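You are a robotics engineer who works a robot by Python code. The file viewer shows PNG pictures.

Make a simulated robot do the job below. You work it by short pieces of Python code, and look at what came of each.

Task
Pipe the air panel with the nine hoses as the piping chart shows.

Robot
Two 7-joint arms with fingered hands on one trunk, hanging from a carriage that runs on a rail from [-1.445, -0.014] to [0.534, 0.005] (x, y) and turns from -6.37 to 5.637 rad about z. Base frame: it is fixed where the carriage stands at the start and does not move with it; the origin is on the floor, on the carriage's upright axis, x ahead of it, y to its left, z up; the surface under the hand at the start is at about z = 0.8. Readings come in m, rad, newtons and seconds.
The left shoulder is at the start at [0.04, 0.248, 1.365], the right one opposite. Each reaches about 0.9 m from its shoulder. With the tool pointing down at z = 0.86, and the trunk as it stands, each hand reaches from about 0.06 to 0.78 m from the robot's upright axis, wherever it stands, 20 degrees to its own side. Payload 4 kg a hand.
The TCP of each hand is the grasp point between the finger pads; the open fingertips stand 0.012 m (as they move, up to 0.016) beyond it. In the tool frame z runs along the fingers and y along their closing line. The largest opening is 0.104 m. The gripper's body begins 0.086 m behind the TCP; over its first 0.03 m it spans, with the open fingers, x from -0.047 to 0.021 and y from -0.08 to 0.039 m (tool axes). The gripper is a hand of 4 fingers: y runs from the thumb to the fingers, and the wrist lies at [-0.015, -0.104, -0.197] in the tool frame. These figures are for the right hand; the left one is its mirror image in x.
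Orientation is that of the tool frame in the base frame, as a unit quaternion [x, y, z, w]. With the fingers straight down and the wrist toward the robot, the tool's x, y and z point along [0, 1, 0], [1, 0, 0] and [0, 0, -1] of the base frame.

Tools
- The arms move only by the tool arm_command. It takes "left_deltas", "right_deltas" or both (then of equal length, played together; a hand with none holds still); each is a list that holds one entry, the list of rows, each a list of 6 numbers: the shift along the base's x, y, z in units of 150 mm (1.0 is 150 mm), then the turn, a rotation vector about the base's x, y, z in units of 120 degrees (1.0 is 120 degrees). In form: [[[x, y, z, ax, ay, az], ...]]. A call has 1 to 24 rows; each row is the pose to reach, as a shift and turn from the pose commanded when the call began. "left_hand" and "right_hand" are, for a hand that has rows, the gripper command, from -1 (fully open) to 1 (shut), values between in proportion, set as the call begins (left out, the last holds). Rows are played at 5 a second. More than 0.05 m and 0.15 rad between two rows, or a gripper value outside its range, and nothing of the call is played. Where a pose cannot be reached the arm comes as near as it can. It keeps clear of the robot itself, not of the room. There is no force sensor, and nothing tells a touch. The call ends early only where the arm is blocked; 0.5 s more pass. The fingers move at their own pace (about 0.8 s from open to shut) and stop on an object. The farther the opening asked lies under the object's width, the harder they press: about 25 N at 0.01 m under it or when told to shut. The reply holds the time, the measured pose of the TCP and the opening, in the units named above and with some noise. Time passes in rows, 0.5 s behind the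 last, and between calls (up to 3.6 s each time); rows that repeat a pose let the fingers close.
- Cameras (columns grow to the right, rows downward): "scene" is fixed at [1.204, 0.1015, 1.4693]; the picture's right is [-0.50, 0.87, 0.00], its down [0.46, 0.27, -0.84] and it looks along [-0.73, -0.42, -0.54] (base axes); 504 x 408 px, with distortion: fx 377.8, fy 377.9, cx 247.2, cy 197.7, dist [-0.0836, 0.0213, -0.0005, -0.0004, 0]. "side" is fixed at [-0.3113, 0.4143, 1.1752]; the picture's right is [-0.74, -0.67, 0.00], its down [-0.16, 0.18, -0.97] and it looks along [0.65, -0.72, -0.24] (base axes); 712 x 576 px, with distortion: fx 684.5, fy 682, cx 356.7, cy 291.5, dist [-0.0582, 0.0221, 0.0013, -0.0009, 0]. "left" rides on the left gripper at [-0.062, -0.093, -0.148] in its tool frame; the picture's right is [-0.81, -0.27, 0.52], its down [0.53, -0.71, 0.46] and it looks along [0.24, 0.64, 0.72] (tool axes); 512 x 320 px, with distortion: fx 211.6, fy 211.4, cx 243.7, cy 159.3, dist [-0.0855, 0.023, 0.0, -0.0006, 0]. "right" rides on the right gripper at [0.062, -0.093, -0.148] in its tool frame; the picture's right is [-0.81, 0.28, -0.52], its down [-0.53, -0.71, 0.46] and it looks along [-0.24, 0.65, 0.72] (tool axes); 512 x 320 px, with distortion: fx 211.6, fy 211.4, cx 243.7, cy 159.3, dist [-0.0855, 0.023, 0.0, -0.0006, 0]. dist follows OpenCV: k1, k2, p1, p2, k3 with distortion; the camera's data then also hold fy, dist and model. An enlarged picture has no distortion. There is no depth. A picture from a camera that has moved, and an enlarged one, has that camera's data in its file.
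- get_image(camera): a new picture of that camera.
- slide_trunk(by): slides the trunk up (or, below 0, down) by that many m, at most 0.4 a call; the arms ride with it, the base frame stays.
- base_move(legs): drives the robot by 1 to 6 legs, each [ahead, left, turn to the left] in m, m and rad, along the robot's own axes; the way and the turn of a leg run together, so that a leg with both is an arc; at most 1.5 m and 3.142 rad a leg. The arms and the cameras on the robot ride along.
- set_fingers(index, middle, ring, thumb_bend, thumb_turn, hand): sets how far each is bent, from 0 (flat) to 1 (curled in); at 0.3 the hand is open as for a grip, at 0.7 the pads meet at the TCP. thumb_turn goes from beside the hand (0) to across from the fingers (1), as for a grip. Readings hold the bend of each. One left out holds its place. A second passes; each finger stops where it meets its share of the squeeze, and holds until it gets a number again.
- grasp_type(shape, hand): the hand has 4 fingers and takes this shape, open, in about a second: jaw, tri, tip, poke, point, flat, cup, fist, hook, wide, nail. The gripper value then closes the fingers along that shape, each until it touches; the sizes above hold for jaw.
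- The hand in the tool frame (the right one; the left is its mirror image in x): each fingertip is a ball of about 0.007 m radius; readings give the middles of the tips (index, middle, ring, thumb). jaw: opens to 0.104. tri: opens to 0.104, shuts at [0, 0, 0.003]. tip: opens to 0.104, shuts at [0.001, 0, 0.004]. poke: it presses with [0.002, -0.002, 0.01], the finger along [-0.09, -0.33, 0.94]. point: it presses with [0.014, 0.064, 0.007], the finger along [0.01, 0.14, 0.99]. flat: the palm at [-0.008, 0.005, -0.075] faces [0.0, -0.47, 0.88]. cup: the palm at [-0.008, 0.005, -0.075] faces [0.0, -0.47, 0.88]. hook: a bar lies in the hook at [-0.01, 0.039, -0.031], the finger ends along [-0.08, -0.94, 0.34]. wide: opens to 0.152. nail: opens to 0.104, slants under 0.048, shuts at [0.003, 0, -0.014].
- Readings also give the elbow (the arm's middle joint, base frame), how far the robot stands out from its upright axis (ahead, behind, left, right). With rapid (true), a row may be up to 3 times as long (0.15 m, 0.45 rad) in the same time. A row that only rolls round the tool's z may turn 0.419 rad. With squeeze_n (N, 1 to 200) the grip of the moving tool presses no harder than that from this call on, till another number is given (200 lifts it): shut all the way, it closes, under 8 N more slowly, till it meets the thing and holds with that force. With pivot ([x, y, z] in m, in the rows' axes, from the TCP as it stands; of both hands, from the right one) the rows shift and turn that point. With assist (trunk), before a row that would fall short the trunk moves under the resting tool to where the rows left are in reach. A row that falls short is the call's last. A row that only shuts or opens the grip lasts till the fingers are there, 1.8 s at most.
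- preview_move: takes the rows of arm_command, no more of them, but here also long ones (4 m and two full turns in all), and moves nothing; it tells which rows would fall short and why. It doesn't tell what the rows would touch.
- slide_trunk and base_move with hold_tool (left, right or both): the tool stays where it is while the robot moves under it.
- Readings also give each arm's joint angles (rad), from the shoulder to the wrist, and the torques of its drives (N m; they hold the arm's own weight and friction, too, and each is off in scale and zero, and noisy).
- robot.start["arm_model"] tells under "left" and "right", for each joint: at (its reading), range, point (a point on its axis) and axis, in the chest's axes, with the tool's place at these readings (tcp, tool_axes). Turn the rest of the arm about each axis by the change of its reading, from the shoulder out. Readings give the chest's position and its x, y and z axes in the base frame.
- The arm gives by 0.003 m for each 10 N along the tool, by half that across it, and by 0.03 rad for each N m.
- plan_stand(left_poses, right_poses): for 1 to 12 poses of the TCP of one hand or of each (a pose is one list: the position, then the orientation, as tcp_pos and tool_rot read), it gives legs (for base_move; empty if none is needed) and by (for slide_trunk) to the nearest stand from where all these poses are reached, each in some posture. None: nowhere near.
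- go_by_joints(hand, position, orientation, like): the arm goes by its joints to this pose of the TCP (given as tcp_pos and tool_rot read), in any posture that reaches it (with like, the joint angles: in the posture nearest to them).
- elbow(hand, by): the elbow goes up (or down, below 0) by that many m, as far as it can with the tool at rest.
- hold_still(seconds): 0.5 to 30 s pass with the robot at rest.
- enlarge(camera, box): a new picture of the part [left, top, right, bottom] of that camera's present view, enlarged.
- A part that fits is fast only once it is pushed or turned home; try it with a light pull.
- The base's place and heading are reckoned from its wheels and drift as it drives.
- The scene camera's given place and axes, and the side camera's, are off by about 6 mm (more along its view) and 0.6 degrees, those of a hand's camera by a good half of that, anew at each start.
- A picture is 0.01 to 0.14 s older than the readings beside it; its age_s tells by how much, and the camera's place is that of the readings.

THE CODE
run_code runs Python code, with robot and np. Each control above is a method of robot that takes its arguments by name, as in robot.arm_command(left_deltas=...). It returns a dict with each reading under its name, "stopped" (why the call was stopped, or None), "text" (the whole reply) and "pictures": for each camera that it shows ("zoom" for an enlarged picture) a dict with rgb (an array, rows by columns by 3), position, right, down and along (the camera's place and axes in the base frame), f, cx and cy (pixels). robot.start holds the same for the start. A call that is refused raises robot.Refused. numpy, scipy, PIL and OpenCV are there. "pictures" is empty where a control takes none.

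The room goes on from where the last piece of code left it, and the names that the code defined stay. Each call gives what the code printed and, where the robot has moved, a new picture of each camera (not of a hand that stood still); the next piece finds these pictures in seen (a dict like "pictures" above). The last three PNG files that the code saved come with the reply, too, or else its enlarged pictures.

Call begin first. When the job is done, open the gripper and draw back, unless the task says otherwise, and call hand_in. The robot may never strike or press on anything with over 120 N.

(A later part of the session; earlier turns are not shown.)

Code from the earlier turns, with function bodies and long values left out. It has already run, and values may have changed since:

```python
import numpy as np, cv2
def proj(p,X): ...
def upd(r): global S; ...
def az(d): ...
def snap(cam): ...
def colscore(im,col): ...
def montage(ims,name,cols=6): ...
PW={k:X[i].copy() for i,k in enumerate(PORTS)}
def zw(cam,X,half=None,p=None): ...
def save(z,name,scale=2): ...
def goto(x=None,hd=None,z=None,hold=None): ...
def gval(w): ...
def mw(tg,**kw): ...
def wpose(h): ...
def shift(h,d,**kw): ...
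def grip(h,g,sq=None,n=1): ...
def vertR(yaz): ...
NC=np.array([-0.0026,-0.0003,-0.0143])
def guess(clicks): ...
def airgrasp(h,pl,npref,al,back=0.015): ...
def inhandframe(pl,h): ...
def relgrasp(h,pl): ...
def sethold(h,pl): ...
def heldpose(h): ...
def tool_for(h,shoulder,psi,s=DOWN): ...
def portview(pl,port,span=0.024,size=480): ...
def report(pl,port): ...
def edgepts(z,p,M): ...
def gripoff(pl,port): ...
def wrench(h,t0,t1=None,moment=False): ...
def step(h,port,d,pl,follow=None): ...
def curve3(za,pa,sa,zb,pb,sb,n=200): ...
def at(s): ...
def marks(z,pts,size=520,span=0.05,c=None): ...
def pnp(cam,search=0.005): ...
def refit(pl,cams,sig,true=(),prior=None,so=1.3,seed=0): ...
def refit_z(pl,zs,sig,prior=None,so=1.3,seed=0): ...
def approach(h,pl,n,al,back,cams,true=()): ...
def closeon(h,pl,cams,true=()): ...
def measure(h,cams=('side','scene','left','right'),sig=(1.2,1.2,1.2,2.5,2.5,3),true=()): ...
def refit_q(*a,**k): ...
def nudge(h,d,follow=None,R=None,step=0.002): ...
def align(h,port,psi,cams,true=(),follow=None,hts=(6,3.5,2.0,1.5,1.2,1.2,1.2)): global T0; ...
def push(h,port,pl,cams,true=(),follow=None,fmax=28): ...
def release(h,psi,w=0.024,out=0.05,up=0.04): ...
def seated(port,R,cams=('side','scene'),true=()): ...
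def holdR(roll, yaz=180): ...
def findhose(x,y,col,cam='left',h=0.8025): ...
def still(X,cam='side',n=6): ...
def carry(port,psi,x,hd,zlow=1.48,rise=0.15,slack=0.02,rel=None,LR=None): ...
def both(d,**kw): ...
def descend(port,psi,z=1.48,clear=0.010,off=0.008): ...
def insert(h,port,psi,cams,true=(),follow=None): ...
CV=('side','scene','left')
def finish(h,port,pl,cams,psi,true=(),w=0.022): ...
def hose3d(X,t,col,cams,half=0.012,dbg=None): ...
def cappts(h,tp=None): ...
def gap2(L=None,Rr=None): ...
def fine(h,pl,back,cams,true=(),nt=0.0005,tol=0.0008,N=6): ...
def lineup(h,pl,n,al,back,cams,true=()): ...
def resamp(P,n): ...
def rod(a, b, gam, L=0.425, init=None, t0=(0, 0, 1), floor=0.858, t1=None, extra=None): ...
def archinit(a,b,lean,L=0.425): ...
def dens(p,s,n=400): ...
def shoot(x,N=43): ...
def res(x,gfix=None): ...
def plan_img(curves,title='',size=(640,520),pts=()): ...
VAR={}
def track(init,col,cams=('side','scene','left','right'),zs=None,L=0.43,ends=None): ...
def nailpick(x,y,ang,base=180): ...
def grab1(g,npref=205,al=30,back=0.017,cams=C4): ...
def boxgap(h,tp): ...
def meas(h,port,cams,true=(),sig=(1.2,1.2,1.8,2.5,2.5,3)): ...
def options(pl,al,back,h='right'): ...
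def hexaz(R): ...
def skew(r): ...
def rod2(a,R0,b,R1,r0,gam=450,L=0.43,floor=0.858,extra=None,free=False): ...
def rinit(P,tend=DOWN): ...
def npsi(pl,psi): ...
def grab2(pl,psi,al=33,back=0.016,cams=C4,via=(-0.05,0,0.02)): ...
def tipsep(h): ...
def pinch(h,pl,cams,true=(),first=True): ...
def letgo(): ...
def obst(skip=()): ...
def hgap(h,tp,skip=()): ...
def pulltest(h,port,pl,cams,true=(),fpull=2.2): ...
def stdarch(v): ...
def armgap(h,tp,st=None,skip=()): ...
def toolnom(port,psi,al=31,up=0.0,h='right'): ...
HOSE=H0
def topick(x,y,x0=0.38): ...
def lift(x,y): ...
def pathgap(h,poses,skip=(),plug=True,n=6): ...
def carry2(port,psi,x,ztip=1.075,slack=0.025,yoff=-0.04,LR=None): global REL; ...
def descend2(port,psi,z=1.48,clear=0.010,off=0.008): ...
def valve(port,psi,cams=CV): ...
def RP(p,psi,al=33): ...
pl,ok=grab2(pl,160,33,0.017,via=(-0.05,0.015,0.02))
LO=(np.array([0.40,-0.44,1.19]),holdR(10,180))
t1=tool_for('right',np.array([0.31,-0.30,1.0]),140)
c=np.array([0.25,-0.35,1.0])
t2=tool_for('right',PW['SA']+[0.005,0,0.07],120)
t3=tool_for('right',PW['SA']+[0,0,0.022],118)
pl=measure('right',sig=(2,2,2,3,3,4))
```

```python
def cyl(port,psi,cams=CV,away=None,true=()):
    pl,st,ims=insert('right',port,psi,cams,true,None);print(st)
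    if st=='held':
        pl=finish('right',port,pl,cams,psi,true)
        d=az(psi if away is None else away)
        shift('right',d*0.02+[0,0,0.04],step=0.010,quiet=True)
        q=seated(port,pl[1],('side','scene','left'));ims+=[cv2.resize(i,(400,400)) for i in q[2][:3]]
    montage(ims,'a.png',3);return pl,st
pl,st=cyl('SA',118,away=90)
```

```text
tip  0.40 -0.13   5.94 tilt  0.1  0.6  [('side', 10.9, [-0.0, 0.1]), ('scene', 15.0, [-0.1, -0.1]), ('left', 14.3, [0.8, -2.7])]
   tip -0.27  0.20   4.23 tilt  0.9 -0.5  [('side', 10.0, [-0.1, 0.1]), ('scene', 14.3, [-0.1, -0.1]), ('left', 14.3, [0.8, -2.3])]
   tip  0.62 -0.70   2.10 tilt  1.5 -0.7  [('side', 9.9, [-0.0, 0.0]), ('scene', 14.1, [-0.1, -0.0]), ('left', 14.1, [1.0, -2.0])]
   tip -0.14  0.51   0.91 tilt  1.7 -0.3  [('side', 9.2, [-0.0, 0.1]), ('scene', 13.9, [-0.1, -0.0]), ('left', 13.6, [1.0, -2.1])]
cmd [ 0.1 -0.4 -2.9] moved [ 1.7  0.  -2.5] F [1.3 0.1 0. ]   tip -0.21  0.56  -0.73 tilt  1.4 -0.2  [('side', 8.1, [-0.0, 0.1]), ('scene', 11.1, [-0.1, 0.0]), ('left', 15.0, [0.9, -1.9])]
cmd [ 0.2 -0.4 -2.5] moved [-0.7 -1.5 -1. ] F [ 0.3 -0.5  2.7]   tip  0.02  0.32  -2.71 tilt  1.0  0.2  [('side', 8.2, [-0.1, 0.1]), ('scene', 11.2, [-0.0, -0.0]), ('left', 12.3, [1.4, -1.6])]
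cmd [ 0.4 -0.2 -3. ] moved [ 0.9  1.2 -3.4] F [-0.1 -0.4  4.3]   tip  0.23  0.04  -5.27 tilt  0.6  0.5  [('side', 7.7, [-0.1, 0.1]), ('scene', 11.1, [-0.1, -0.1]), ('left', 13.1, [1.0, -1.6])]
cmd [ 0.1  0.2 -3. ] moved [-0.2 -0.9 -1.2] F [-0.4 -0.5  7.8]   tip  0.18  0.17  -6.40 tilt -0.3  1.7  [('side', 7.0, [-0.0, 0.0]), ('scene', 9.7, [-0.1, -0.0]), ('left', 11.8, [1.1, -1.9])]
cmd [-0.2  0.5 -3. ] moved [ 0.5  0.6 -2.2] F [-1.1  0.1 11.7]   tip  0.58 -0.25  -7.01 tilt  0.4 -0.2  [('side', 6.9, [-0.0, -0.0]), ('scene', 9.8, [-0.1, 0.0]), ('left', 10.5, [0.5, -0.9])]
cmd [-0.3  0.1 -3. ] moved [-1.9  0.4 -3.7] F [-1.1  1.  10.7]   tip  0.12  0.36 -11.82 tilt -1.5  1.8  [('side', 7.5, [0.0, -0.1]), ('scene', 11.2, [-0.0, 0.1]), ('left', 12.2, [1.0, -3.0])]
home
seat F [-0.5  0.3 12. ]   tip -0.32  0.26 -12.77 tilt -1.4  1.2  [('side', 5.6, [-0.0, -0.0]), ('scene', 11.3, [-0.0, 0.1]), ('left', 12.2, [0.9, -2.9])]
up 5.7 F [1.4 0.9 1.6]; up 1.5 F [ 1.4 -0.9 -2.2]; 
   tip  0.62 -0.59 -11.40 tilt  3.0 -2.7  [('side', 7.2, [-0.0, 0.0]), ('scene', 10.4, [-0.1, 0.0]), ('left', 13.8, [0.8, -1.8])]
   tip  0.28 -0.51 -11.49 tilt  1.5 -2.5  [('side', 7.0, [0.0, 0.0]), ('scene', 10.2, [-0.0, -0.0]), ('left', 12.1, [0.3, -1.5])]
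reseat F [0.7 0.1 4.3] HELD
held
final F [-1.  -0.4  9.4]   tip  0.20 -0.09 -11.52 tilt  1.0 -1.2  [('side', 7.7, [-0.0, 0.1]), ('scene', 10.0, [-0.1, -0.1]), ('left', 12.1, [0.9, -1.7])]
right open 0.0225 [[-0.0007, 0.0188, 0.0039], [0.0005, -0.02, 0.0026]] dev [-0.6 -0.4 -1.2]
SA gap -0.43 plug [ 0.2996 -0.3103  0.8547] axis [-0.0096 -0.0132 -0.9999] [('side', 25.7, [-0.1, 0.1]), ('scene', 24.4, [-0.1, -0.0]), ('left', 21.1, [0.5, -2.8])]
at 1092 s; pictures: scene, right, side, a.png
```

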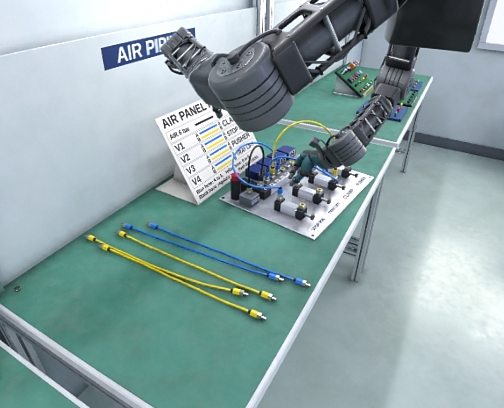

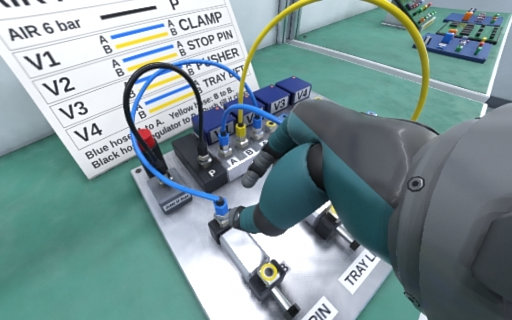

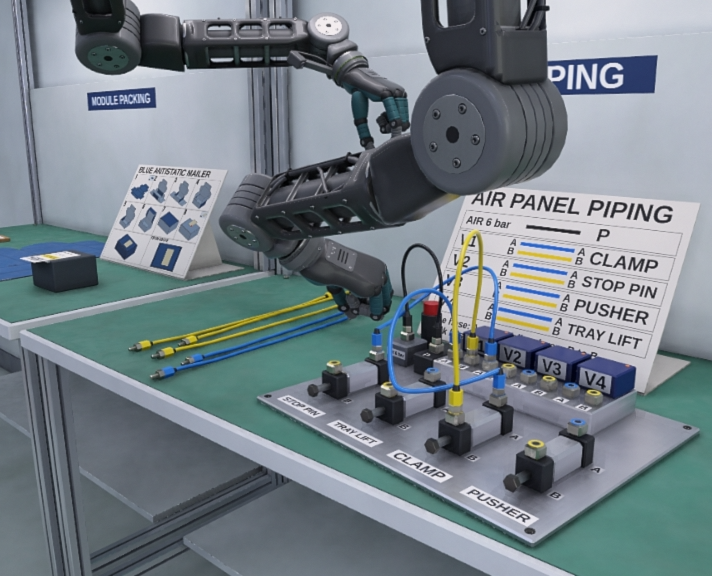

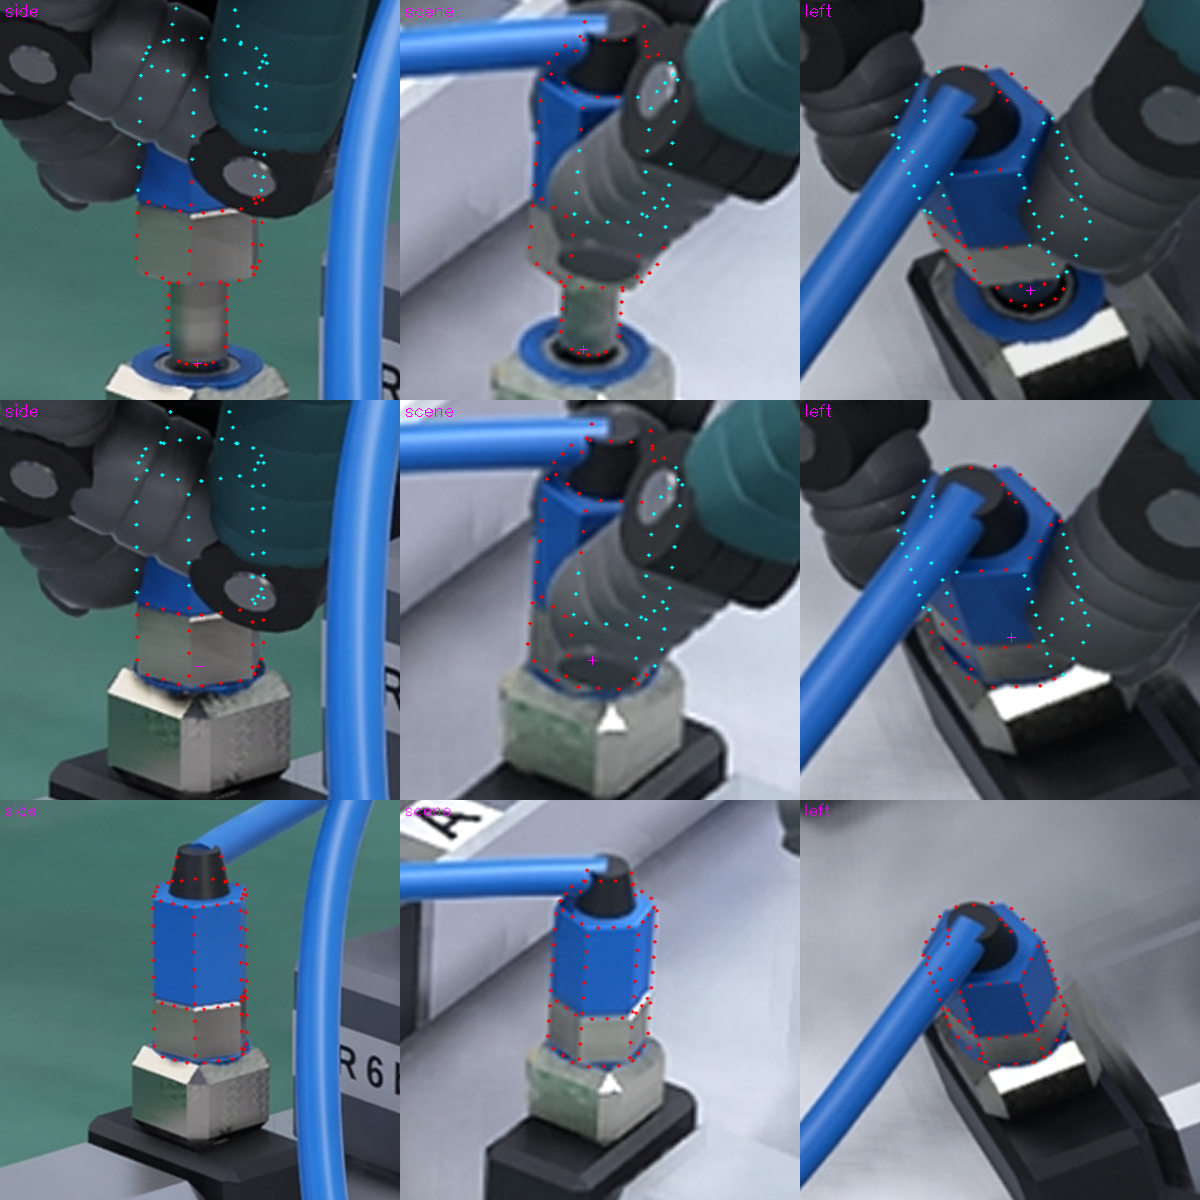

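```python
pulltest.__defaults__=((),3.2)
shift('right',[0.02,0.0,0.10],step=0.02,quiet=True)
mw({'left':(np.array([0.52,-0.42,1.16]),vertR(185))},step=0.03,quiet=True)
mw({'right':RP((0.31,-0.29,1.10),165,30)},step=0.025,rstep=0.1)
P,ims=track(VAR['2A','v','+'],'A');HOSE['2A']=P;print(np.round(P[::3],3));montage(ims,'b.png',4)
topick(0.644,-0.29)
```

```text
right at [ 0.3098 -0.2903  1.1009] err mm [-0.9  0.   1.3] deg [-0.14 -0.27 -0.14] open 0.0224
[[ 0.157 -0.389  0.888]
 [ 0.166 -0.412  0.936]
 [ 0.194 -0.45   0.962]
 [ 0.239 -0.48   0.961]
 [ 0.287 -0.485  0.938]
 [ 0.322 -0.459  0.907]
 [ 0.331 -0.411  0.886]
 [ 0.319 -0.359  0.881]
 [ 0.3   -0.31   0.89 ]]
stand [  0.2597 -85.371    1.6345] [0.2616, 0.0027, -1.491]
left open 0.0184 [[-0.0036, 0.0162, -0.0143], [-0.0015, -0.0178, -0.0152]] dev [0. 0. 0.]
stand [  0.377  -85.4457   1.4998] [0.3748, 0.0062, -1.491]
left at [ 0.6468 -0.2893  0.8596] err mm [0.1 1.  0. ] deg [-0.08 -0.08  0.24] open 0.0185
at 1110 s; pictures: scene, right, left, side, b.png, a.png
```

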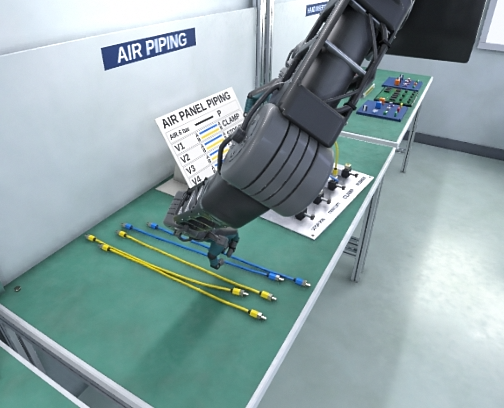

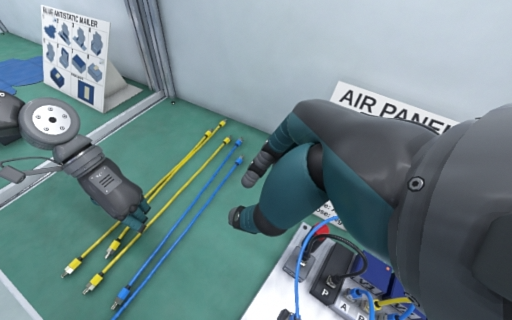

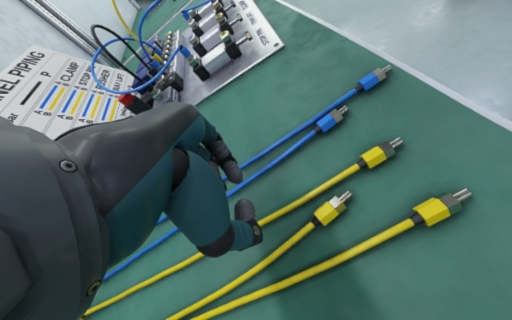

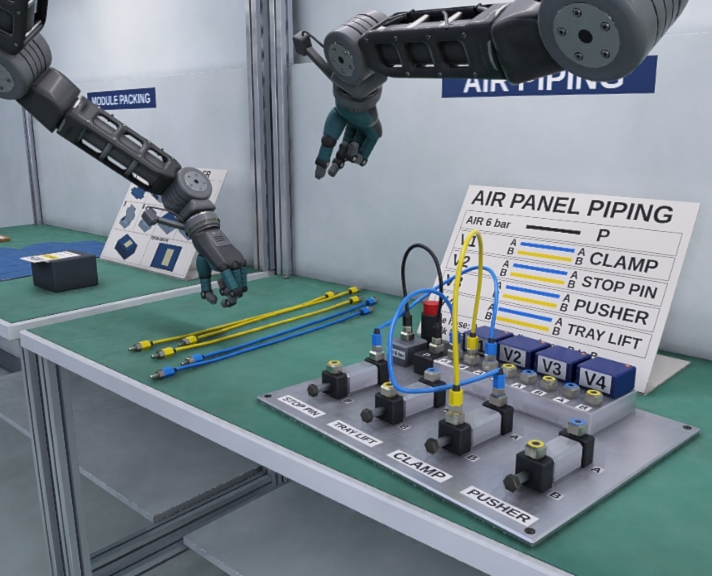

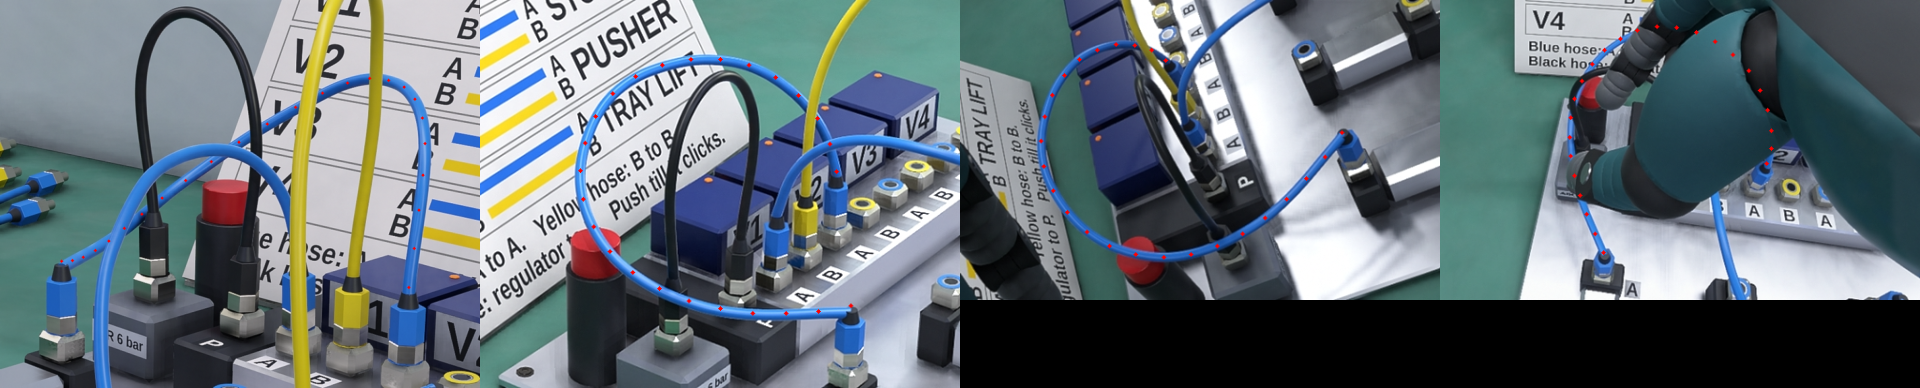

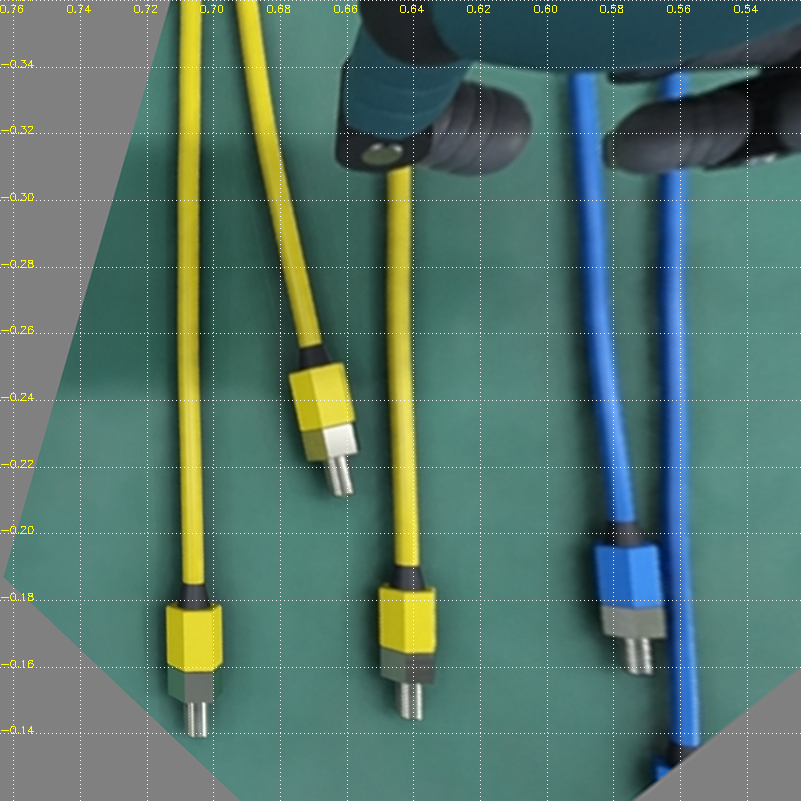

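```python
x,ang=findhose(0.644,-0.295,'B')
nailpick(x,-0.295,ang)
zz=snap('left');save(zz,'b.png',2)
def holding(col):
    p,R=wpose('left');c=p+R.apply(NC+[-0.018,0,0.008]);z=zw('left',c);u=proj(z,c).astype(int);r=int(0.008*z['f']/np.linalg.norm(c-z['position']))
    f=(colscore(z['rgb'],col)[max(0,u[1]-r):u[1]+r,max(0,u[0]-r):u[0]+r]>0.3).mean();print('hose at nails',round(f,2));return f>0.15
if holding('B'): lift(x,-0.295)
```

```text
hose x 0.6454 dir 0.5 n 20
left at [ 0.6456 -0.2982  0.7992] err mm [-0.1 -0.3 -0.6] deg [ 0.24 -0.08  0.  ] open 0.0185
z 0.7971 lag -0.1 [-0.9 -0.4 -1.7]
z 0.7957 lag 0.5 [-0.9 -0.5 -2.6]
z 0.7951 lag 1.9 [-1.3 -0.  -0.1]
left open 0.0 [[-0.0028, 0.0029, -0.0142], [-0.0022, -0.0129, -0.0152]] dev [ 0.2  0.2 -0.1]
left at [ 0.6456 -0.2978  0.8541] err mm [ 1.   2.6 -0.9] deg [0. 0. 0.] open 0.0
[-0.0028, 0.0029, -0.0142] [-0.0022, -0.0129, -0.0152]
hose at nails 0.31
[ 0.5962 -0.2893  1.2394] [-0.0039, 0.0038, -0.0134] [-0.0022, -0.0129, -0.0152]
at 1150 s; pictures: scene, left, side, a.png, b.png
```

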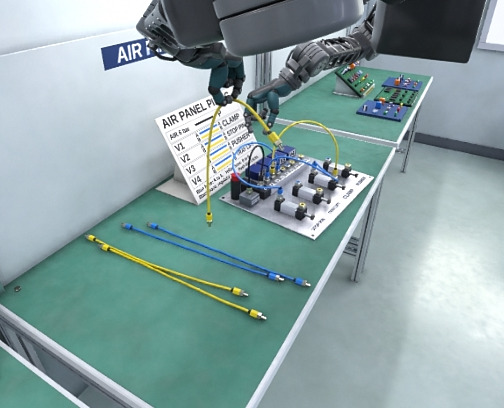

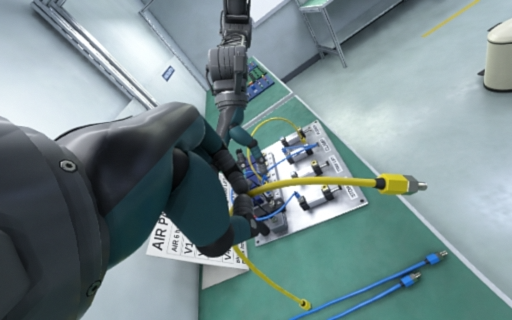

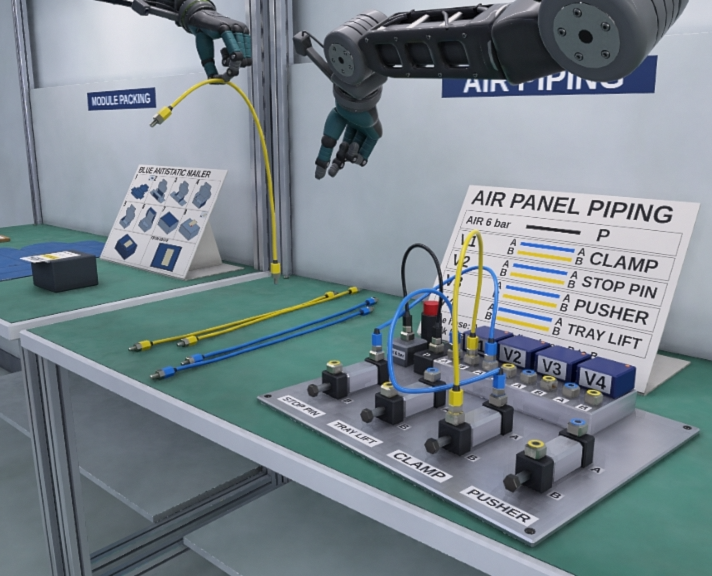

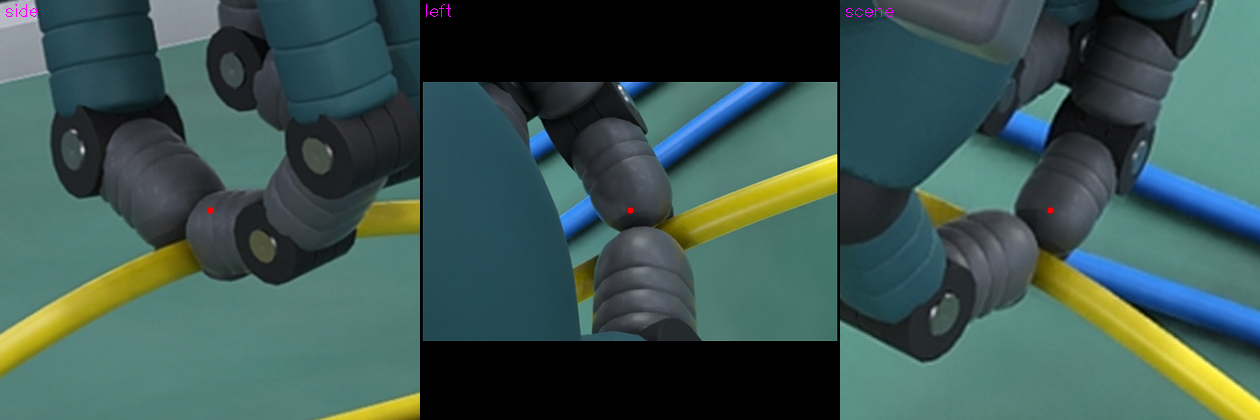

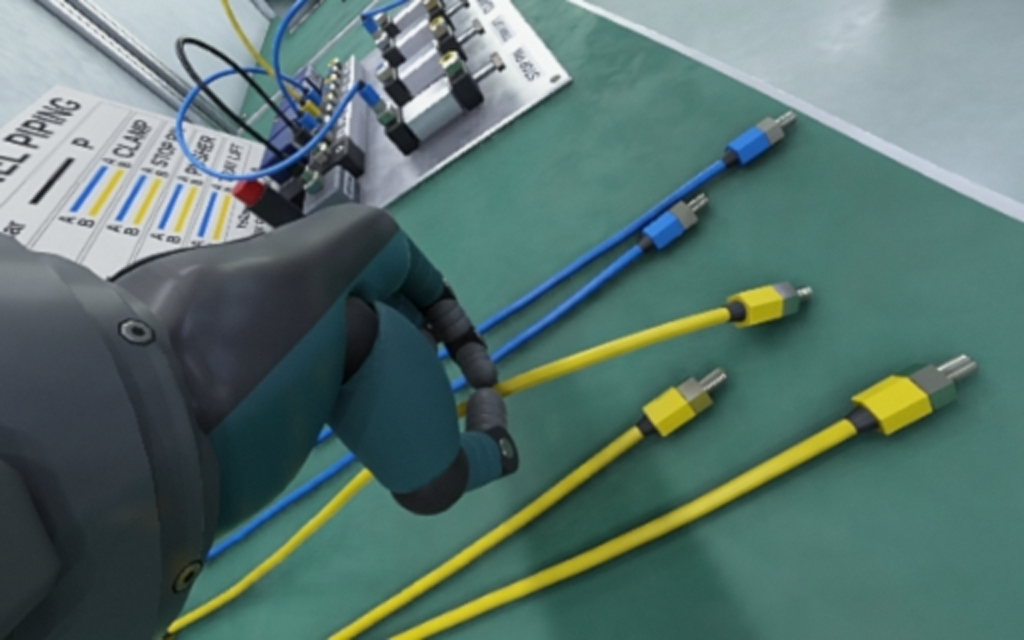

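```python
g=guess({'side':((275,260),(276,286)),'scene':((209,211),(209,227)),'left':((302,300),(310,308))})
pl,ok=grab1(g)
for psi in(195,207,215): print(psi,hgap('right',toolnom('2B',psi)),hgap('right',toolnom('2B',psi,up=0.04)))
```

```text
guess [ 0.5879 -0.3733  0.8951] [ 0.0451 -0.0672 -0.9967] 0.04854626631967684 [0.0013 0.0028 0.0023 0.0017 0.0012 0.0019]
motion px 0
plug [ 0.5888 -0.372   0.9101] axis [ 0.0006 -0.0052 -1.    ] [('side', 27.0, [-0.0, -0.1]), ('scene', 32.6, [0.0, 0.1]), ('right', 26.3, [0.8, 0.1]), ('left', 25.0, [0.1, -2.1])]
psi 224.91986484754943
right [ 0.53  0.1  -1.29  1.16  0.9  -0.5   0.31] err 0.0 margin 0.5 elbow [ 0.14 -0.23  1.22]
right at [ 0.5636 -0.4003  0.9286] err mm [ 0.1 -2.2 -1.1] deg [0.02 0.08 0.04] open 0.0233
plug [ 0.5895 -0.3722  0.9103] axis [-0.0023 -0.0013 -1.    ] [('side', 27.8, [0.0, -0.0]), ('scene', 30.0, [-0.0, 0.0]), ('right', 20.5, [-0.4, -1.7]), ('left', 24.3, [0.1, -2.2])]
plug [ 0.5897 -0.372   0.9102] axis [ 0.0061  0.0023 -1.    ] [('side', 18.3, [-0.0, -0.0]), ('scene', 31.3, [-0.1, 0.0]), ('right', 19.0, [-0.7, 1.0]), ('left', 22.8, [0.1, -2.0])]
plug [ 0.5894 -0.372   0.9102] axis [-0.006  -0.0077 -1.    ] [('side', 11.4, [0.0, -0.0]), ('scene', 32.0, [-0.1, 0.0]), ('right', 15.7, [-1.5, 1.0]), ('left', 22.5, [-0.2, -2.1])]
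pinch centre rel. shoulder: back 16.4 n 2.1 y -0.6 | alpha 31.2 skew 0.1 roll -0.5
cmd [ 0.6  0.6 -0. ] moved [1.6 1.  1.9]
pinch centre rel. shoulder: back 18.5 n -1.2 y -0.6 | alpha 31.1 skew 0.1 roll -0.7
cmd [-0.7 -0.7 -0.7] moved [ 0.3 -1.6 -3.7]
pinch centre rel. shoulder: back 13.8 n 0.2 y -0.7 | alpha 31.1 skew -0.1 roll -0.6
cmd [-0.1 -0.1  1.6] moved [-1.4 -0.4  1.8]
pinch centre rel. shoulder: back 16.6 n 1.2 y 0.1 | alpha 31.3 skew 0.0 roll -0.5
right open 0.0077 [[0.001, 0.0124, 0.0053], [-0.0001, -0.013, 0.0029]] dev [0. 0. 0.]
right open 0.0078 [[0.0006, 0.0116, 0.0047], [-0.0011, -0.0124, 0.0037]] dev [-0.1 -0.1  0. ]
right open 0.0064 [[0.0006, 0.0116, 0.0047], [-0.0001, -0.0114, 0.0027]] dev [0.1 0.1 0. ]
plug [ 0.5898 -0.373   0.9103] axis [-0.036  -0.0458 -0.9983] [('side', 14.0, [-0.0, -0.0]), ('scene', 18.6, [-0.1, 0.1]), ('right', 6.9, [-0.5, 1.3]), ('left', 10.7, [-0.1, -1.9])]
pinch centre rel. shoulder: back 16.0 n 0.9 y -0.4 | alpha 34.2 skew 0.2 roll 6.3
OK
195 {'plug2A': (13, 0), 'hose2A': (24, 0), 'hose1B': (36, 16)} {'hose2A': (19, 0), 'plug2A': (25, 0), 'hose1B': (41, 16)}
207 {'plug2A': (11, 0), 'hose2A': (21, 0), 'plug1B': (43, 0)} {'hose2A': (17, 0), 'plug2A': (23, 0), 'hose1B': (47, 0)}
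215 {'plug2A': (10, 0), 'hose2A': (19, 1), 'plug1B': (42, 0)} {'hose2A': (15, 0), 'plug2A': (22, 0), 'hose1B': (45, 1)}
at 1162 s; pictures: scene, right, side, a.png
```

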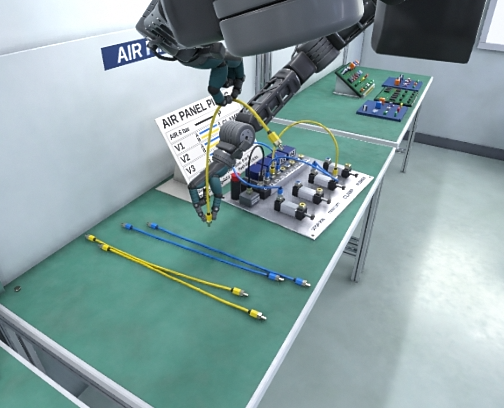

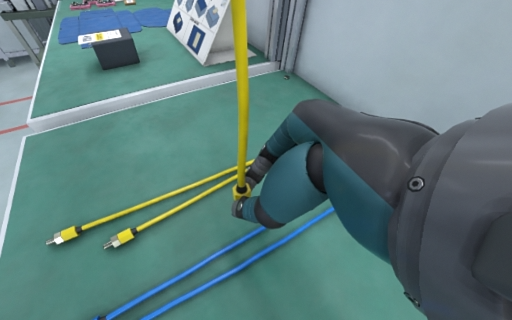

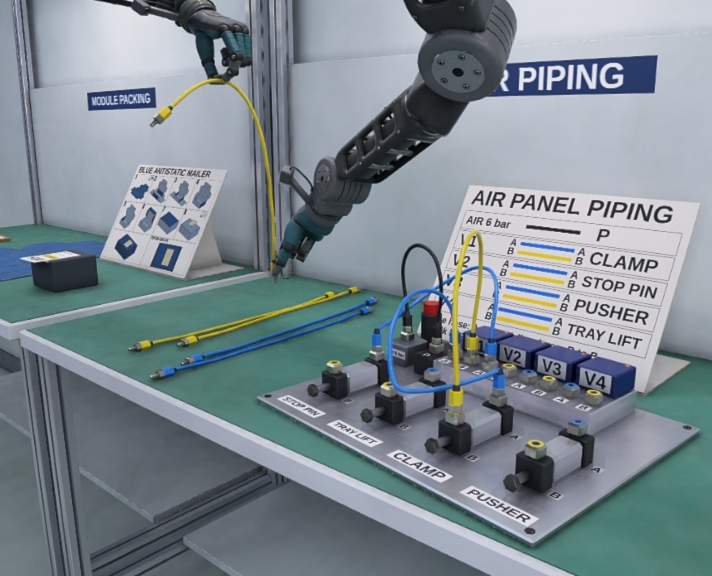

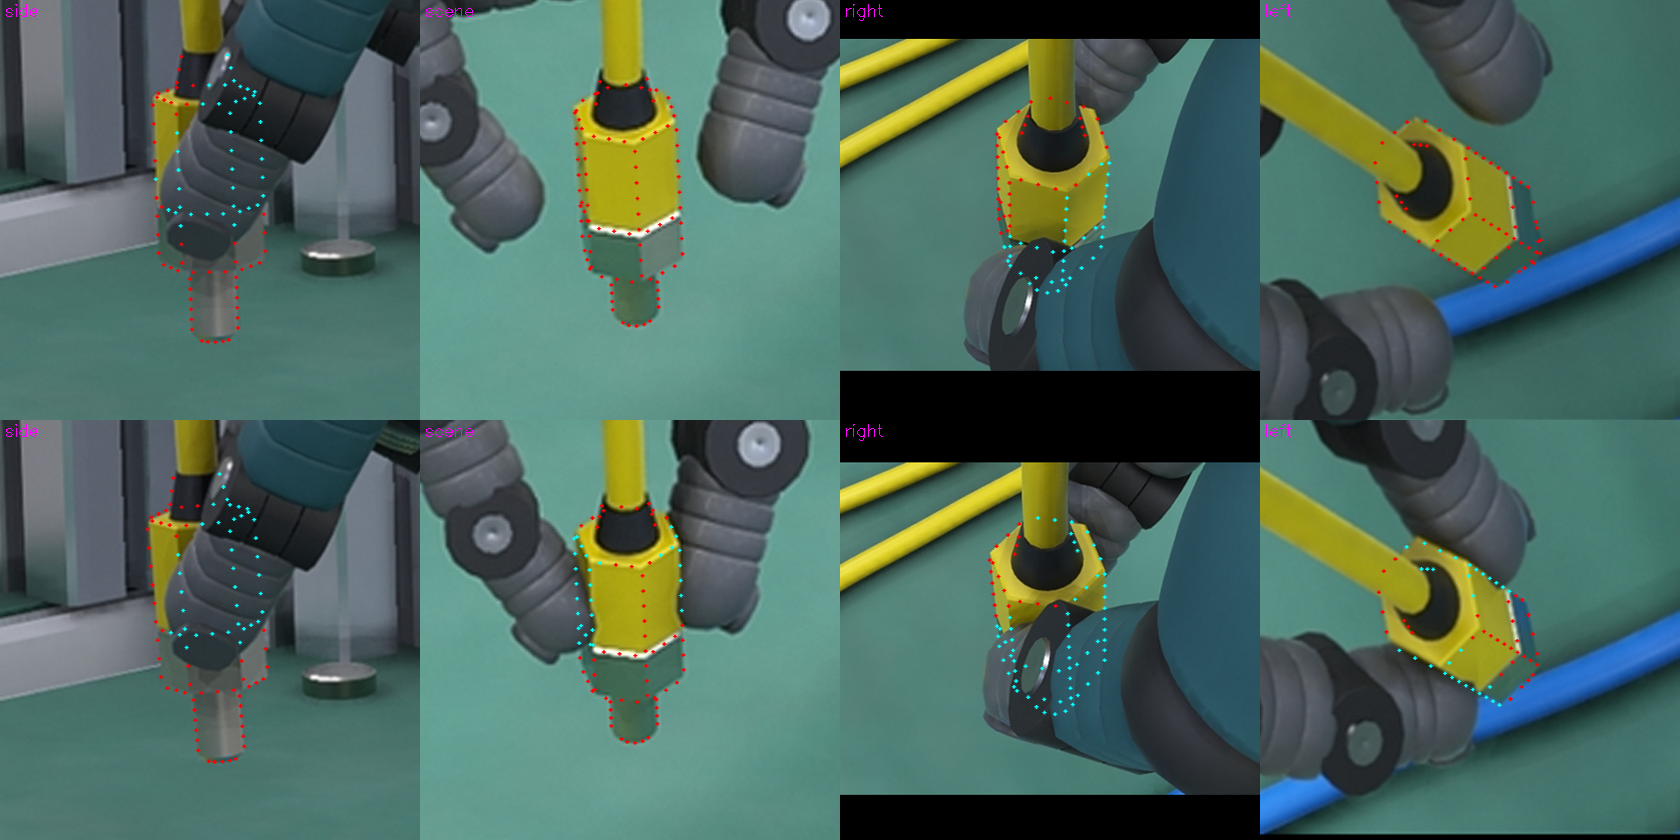

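```python
if carry2('2B',207,0.02): pl=descend2('2B',207)
relgrasp('right',pl)
```

```text
stand [  0.3779 -85.4457   1.6341] [0.3748, 0.0062, -1.491]
along (79, 'hose1B', 'part', 18, 'leg', 0)
stand [  0.0269 -85.7103   1.6341] [0.0284, 0.0, -1.491]
down (13, 'plug2A', 'part', 0, 'leg', 2)
right at [ 0.1157 -0.3855  1.1047] err mm [ 1.  -1.5 -0.2] deg [ 0.03 -0.06 -0.18] open 0.0061
left at [ 0.1233 -0.3013  1.392 ] err mm [-1.  -0.2  1.1] deg [-0.06  0.08  0.17] open 0.0
stand [  0.0248 -85.7103   1.4835] [0.0247, 0.002, -1.498]
right at [ 0.1235 -0.3866  0.8942] err mm [ 0.9 -1.6  0.9] deg [ 0.22 -0.05  0.37] open 0.0061
left at [ 0.1315 -0.3009  1.1783] err mm [-0.7  1.2 -1. ] deg [ 0.16 -0.   -0.02] open 0.0
plug [ 0.1265 -0.3846  0.8754] axis [ 0.0125  0.0142 -0.9998] [('side', 17.7, [-0.1, 0.1]), ('scene', 20.8, [-0.1, -0.0]), ('left', 13.2, [0.1, -2.4]), ('right', 7.9, [-0.2, 0.2])]
== tip-port mm x 1.24 y 0.38 z 9.99 | tilt x 0.7 y 0.8 deg | shoulder gap 21.99
pinch centre rel. shoulder: back 16.4 n 1.5 y -0.0 | alpha 33.3 skew -0.0 roll 3.4
at 1179 s; pictures: scene, right, left, side, a.png
```

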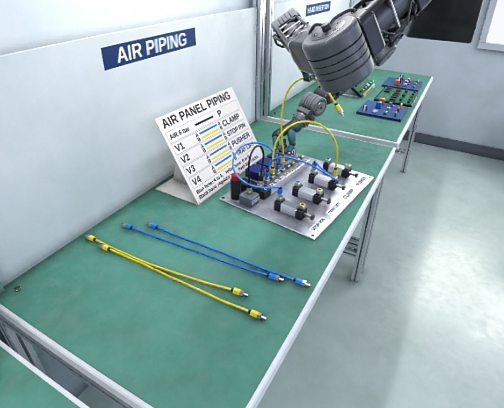

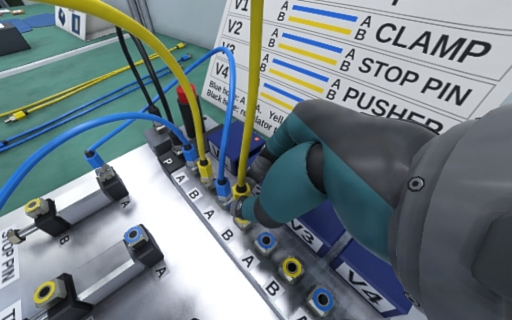

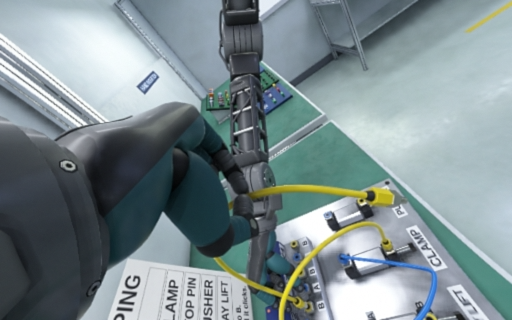

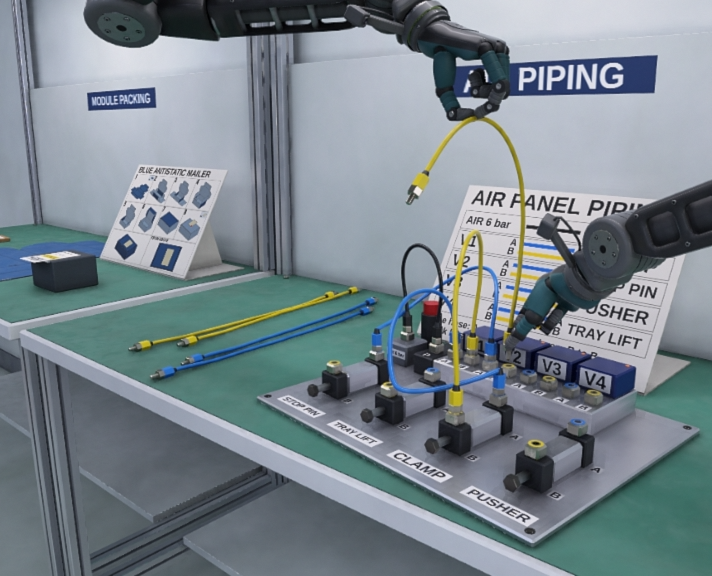

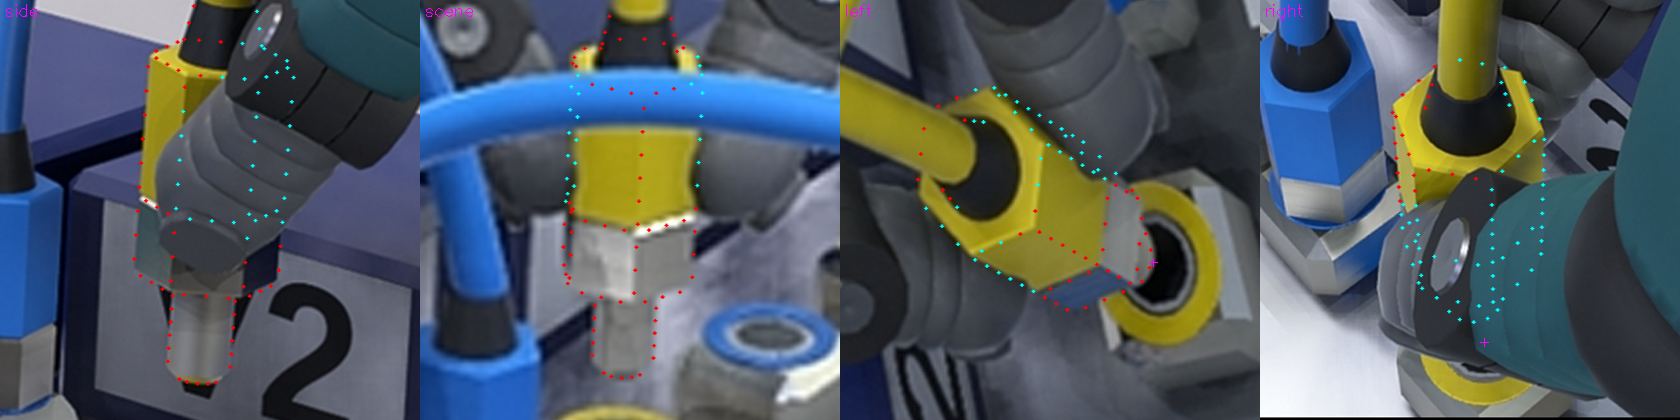

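```python
pl,st=valve('2B',207)
```

```text
tip  0.37 -0.39   5.70 tilt -0.3  0.1  [('side', 16.5, [-0.0, 0.0]), ('scene', 22.9, [-0.0, -0.0]), ('left', 13.5, [0.8, -1.9])]
   tip -0.83  0.03   3.31 tilt -0.5  0.2  [('side', 17.8, [-0.0, 0.0]), ('scene', 17.9, [-0.1, -0.0]), ('left', 14.8, [0.4, -0.6])]
   tip  0.10  0.05   2.24 tilt  0.4 -0.6  [('side', 16.2, [-0.0, 0.0]), ('scene', 17.7, [-0.0, -0.0]), ('left', 13.9, [1.0, -3.8])]
cmd [-0.1 -0.  -4. ] moved [-0.2  0.  -3.8] F [-0.1 -0.7  0.6]   tip -0.32  0.24  -1.64 tilt -1.0 -0.2  [('side', 15.1, [-0.0, 0.0]), ('scene', 15.1, [-0.0, -0.0]), ('left', 12.1, [0.4, -1.4])]
cmd [ 0.3 -0.2 -2.5] moved [-0.3 -0.8 -2. ] F [-0.7  0.1  3.2]   tip -0.00 -0.23  -3.51 tilt -0.7 -0.0  [('side', 14.9, [-0.0, -0.0]), ('scene', 15.5, [-0.0, 0.0]), ('left', 12.3, [0.4, -2.0])]
cmd [-0.3  0.2 -3. ] moved [ 1.8 -0.6 -2.2] F [-2.8  1.1  5. ]   tip -0.06  0.03  -4.98 tilt -2.4  1.1  [('side', 14.5, [-0.0, 0.1]), ('scene', 17.0, [-0.0, -0.0]), ('left', 11.2, [0.2, -4.0])]
cmd [-0.9  0.4 -3. ] moved [-1.6  0.6 -1.4] F [-0.6  0.1  5.6]   tip -0.08 -0.04  -6.59 tilt -1.4  1.3  [('side', 15.1, [-0.0, 0.0]), ('scene', 17.2, [-0.1, -0.0]), ('left', 10.8, [0.6, -3.4])]
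cmd [-0.5  0.5 -3. ] moved [ 0.3 -2.2 -1.4] F [-0.  -1.5  7.9]   tip -0.00 -0.06  -6.63 tilt -2.2  1.8  [('side', 12.3, [0.0, 0.0]), ('scene', 17.9, [-0.0, 0.1]), ('left', 10.7, [0.8, -3.3])]
cmd [-0.8  0.7 -3. ] moved [-1.9  1.  -1.7] F [-0.7 -0.7 10.8]   tip -0.01  0.42  -7.54 tilt -1.0  3.3  [('side', 12.6, [0.0, 0.0]), ('scene', 16.6, [-0.0, -0.0]), ('left', 10.3, [0.8, -3.2])]
cmd [-0.4  0.9 -3. ] moved [ 1.8  1.8 -2.5] F [ 0.4 -2.4  9.7]   tip -0.22  0.00 -12.20 tilt -1.3  1.1  [('side', 13.2, [0.0, -0.0]), ('scene', 16.3, [0.0, 0.1]), ('left', 9.4, [0.6, -3.5])]
home
seat F [-1.2 -0.5 14.2]   tip  0.22 -0.15 -11.55 tilt  0.4  0.1  [('side', 11.7, [-0.1, 0.1]), ('scene', 14.9, [-0.1, -0.1]), ('left', 7.8, [0.6, -1.5])]
up 6.0 F [-1.3 -0.9  5.4]; up 3.4 F [ 1.1 -2.6 -1.5]; up 1.1 F [ 2.3 -2.9 -2.8]; up 1.1 F [ 3.5 -2.9 -5.2]; 
   tip  0.06 -0.33 -12.07 tilt  1.7 -2.8  [('side', 14.7, [-0.0, 0.0]), ('scene', 16.7, [0.0, 0.0]), ('left', 8.6, [0.4, -1.3])]
   tip -0.02 -0.38 -12.33 tilt  1.4 -2.4  [('side', 13.3, [-0.0, 0.0]), ('scene', 17.1, [0.1, -0.1]), ('left', 9.5, [0.1, -0.7])]
reseat F [ 1.1 -1.3  1.5] HELD
held
final F [-4.   2.6 12.5]   tip -0.10  0.03 -12.60 tilt -0.5  0.3  [('side', 15.2, [0.0, 0.0]), ('scene', 16.4, [-0.0, 0.0]), ('left', 10.1, [-0.1, -0.8])]
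right open 0.0232 [[-0.0003, 0.0183, 0.0026], [-0.0005, -0.019, 0.0031]] dev [-2.2  1.9 -1.5]
2B gap -0.16 plug [ 0.1254 -0.385   0.8533] axis [ 0.0112 -0.0059 -0.9999] [('side', 30.4, [0.0, -0.0]), ('scene', 29.2, [0.0, 0.0]), ('right', 26.2, [-0.5, 0.3])]
at 1203 s; pictures: scene, right, left, side, a.png
```

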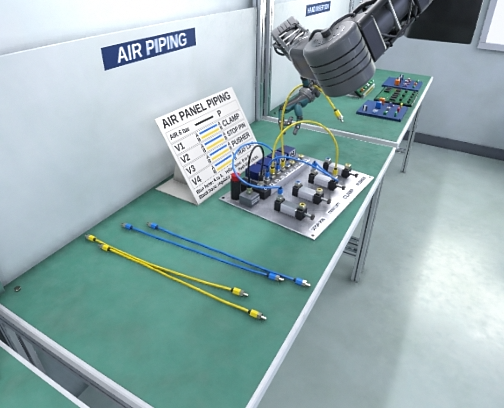

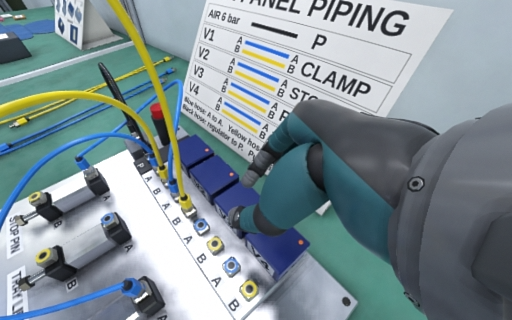

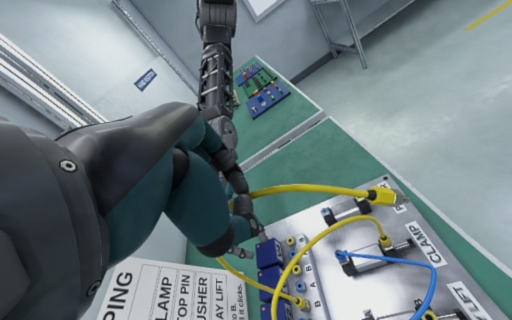

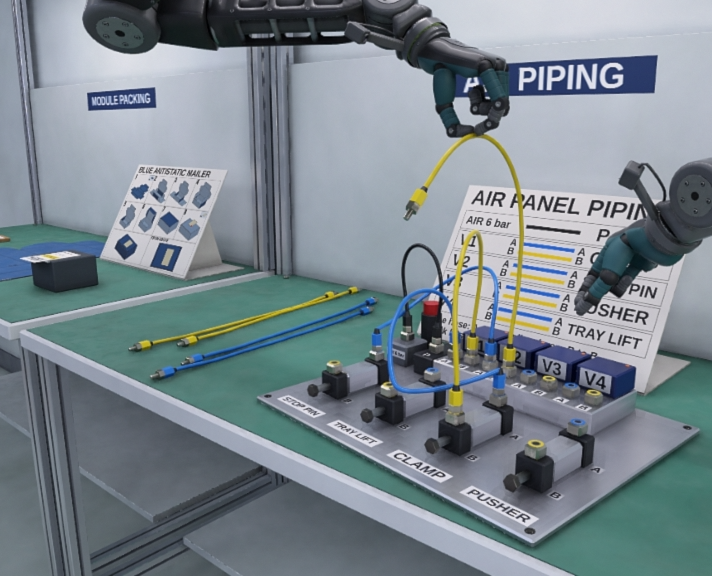

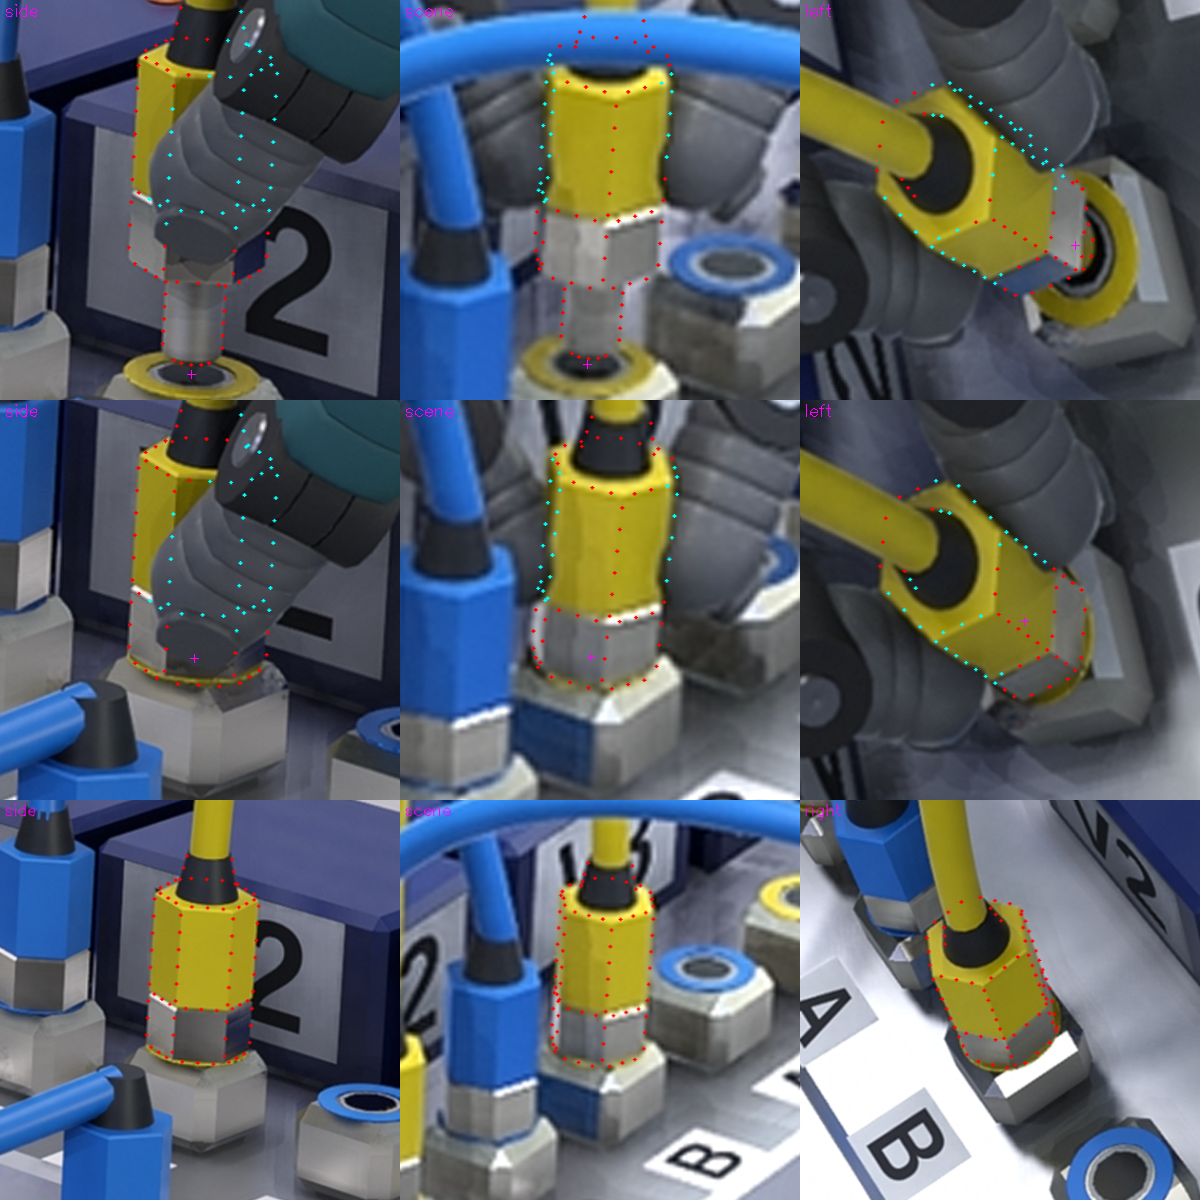

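```python
Lp=(np.array([0.222,-0.34,1.14]),holdR(20,172))
mw({'right':RP((0.01,-0.41,1.08),205)},step=0.025,quiet=True)
mw({'left':Lp},step=0.008,rstep=0.04)
goto(z=1.55,hold='left')
mw({'right':RP((-0.02,-0.30,1.14),180)},step=0.025,rstep=0.1)
goto(0.13,hold='left');print(wpose('left')[0],wpose('right')[0],gap2())
upd(robot.hold_still(seconds=6))
```

```text
left at [ 0.2241 -0.3402  1.1388] err mm [ 1.4  0.1 -0.8] deg [-0.29  0.01  0.31] open 0.0
stand [  0.0254 -85.7103   1.5483] [0.0247, 0.002, -1.498]
right at [-0.0191 -0.3011  1.1411] err mm [ 0.2 -0.8  1.5] deg [ 0.1  -0.24 -0.33] open 0.0233
stand [  0.1308 -85.7907   1.5487] [0.1273, 0.006, -1.502]
[ 0.2248 -0.341   1.1387] [ 0.0853 -0.3013  1.1411] 0.11000320719643206
at 1221 s; pictures: scene, right, left, side
```

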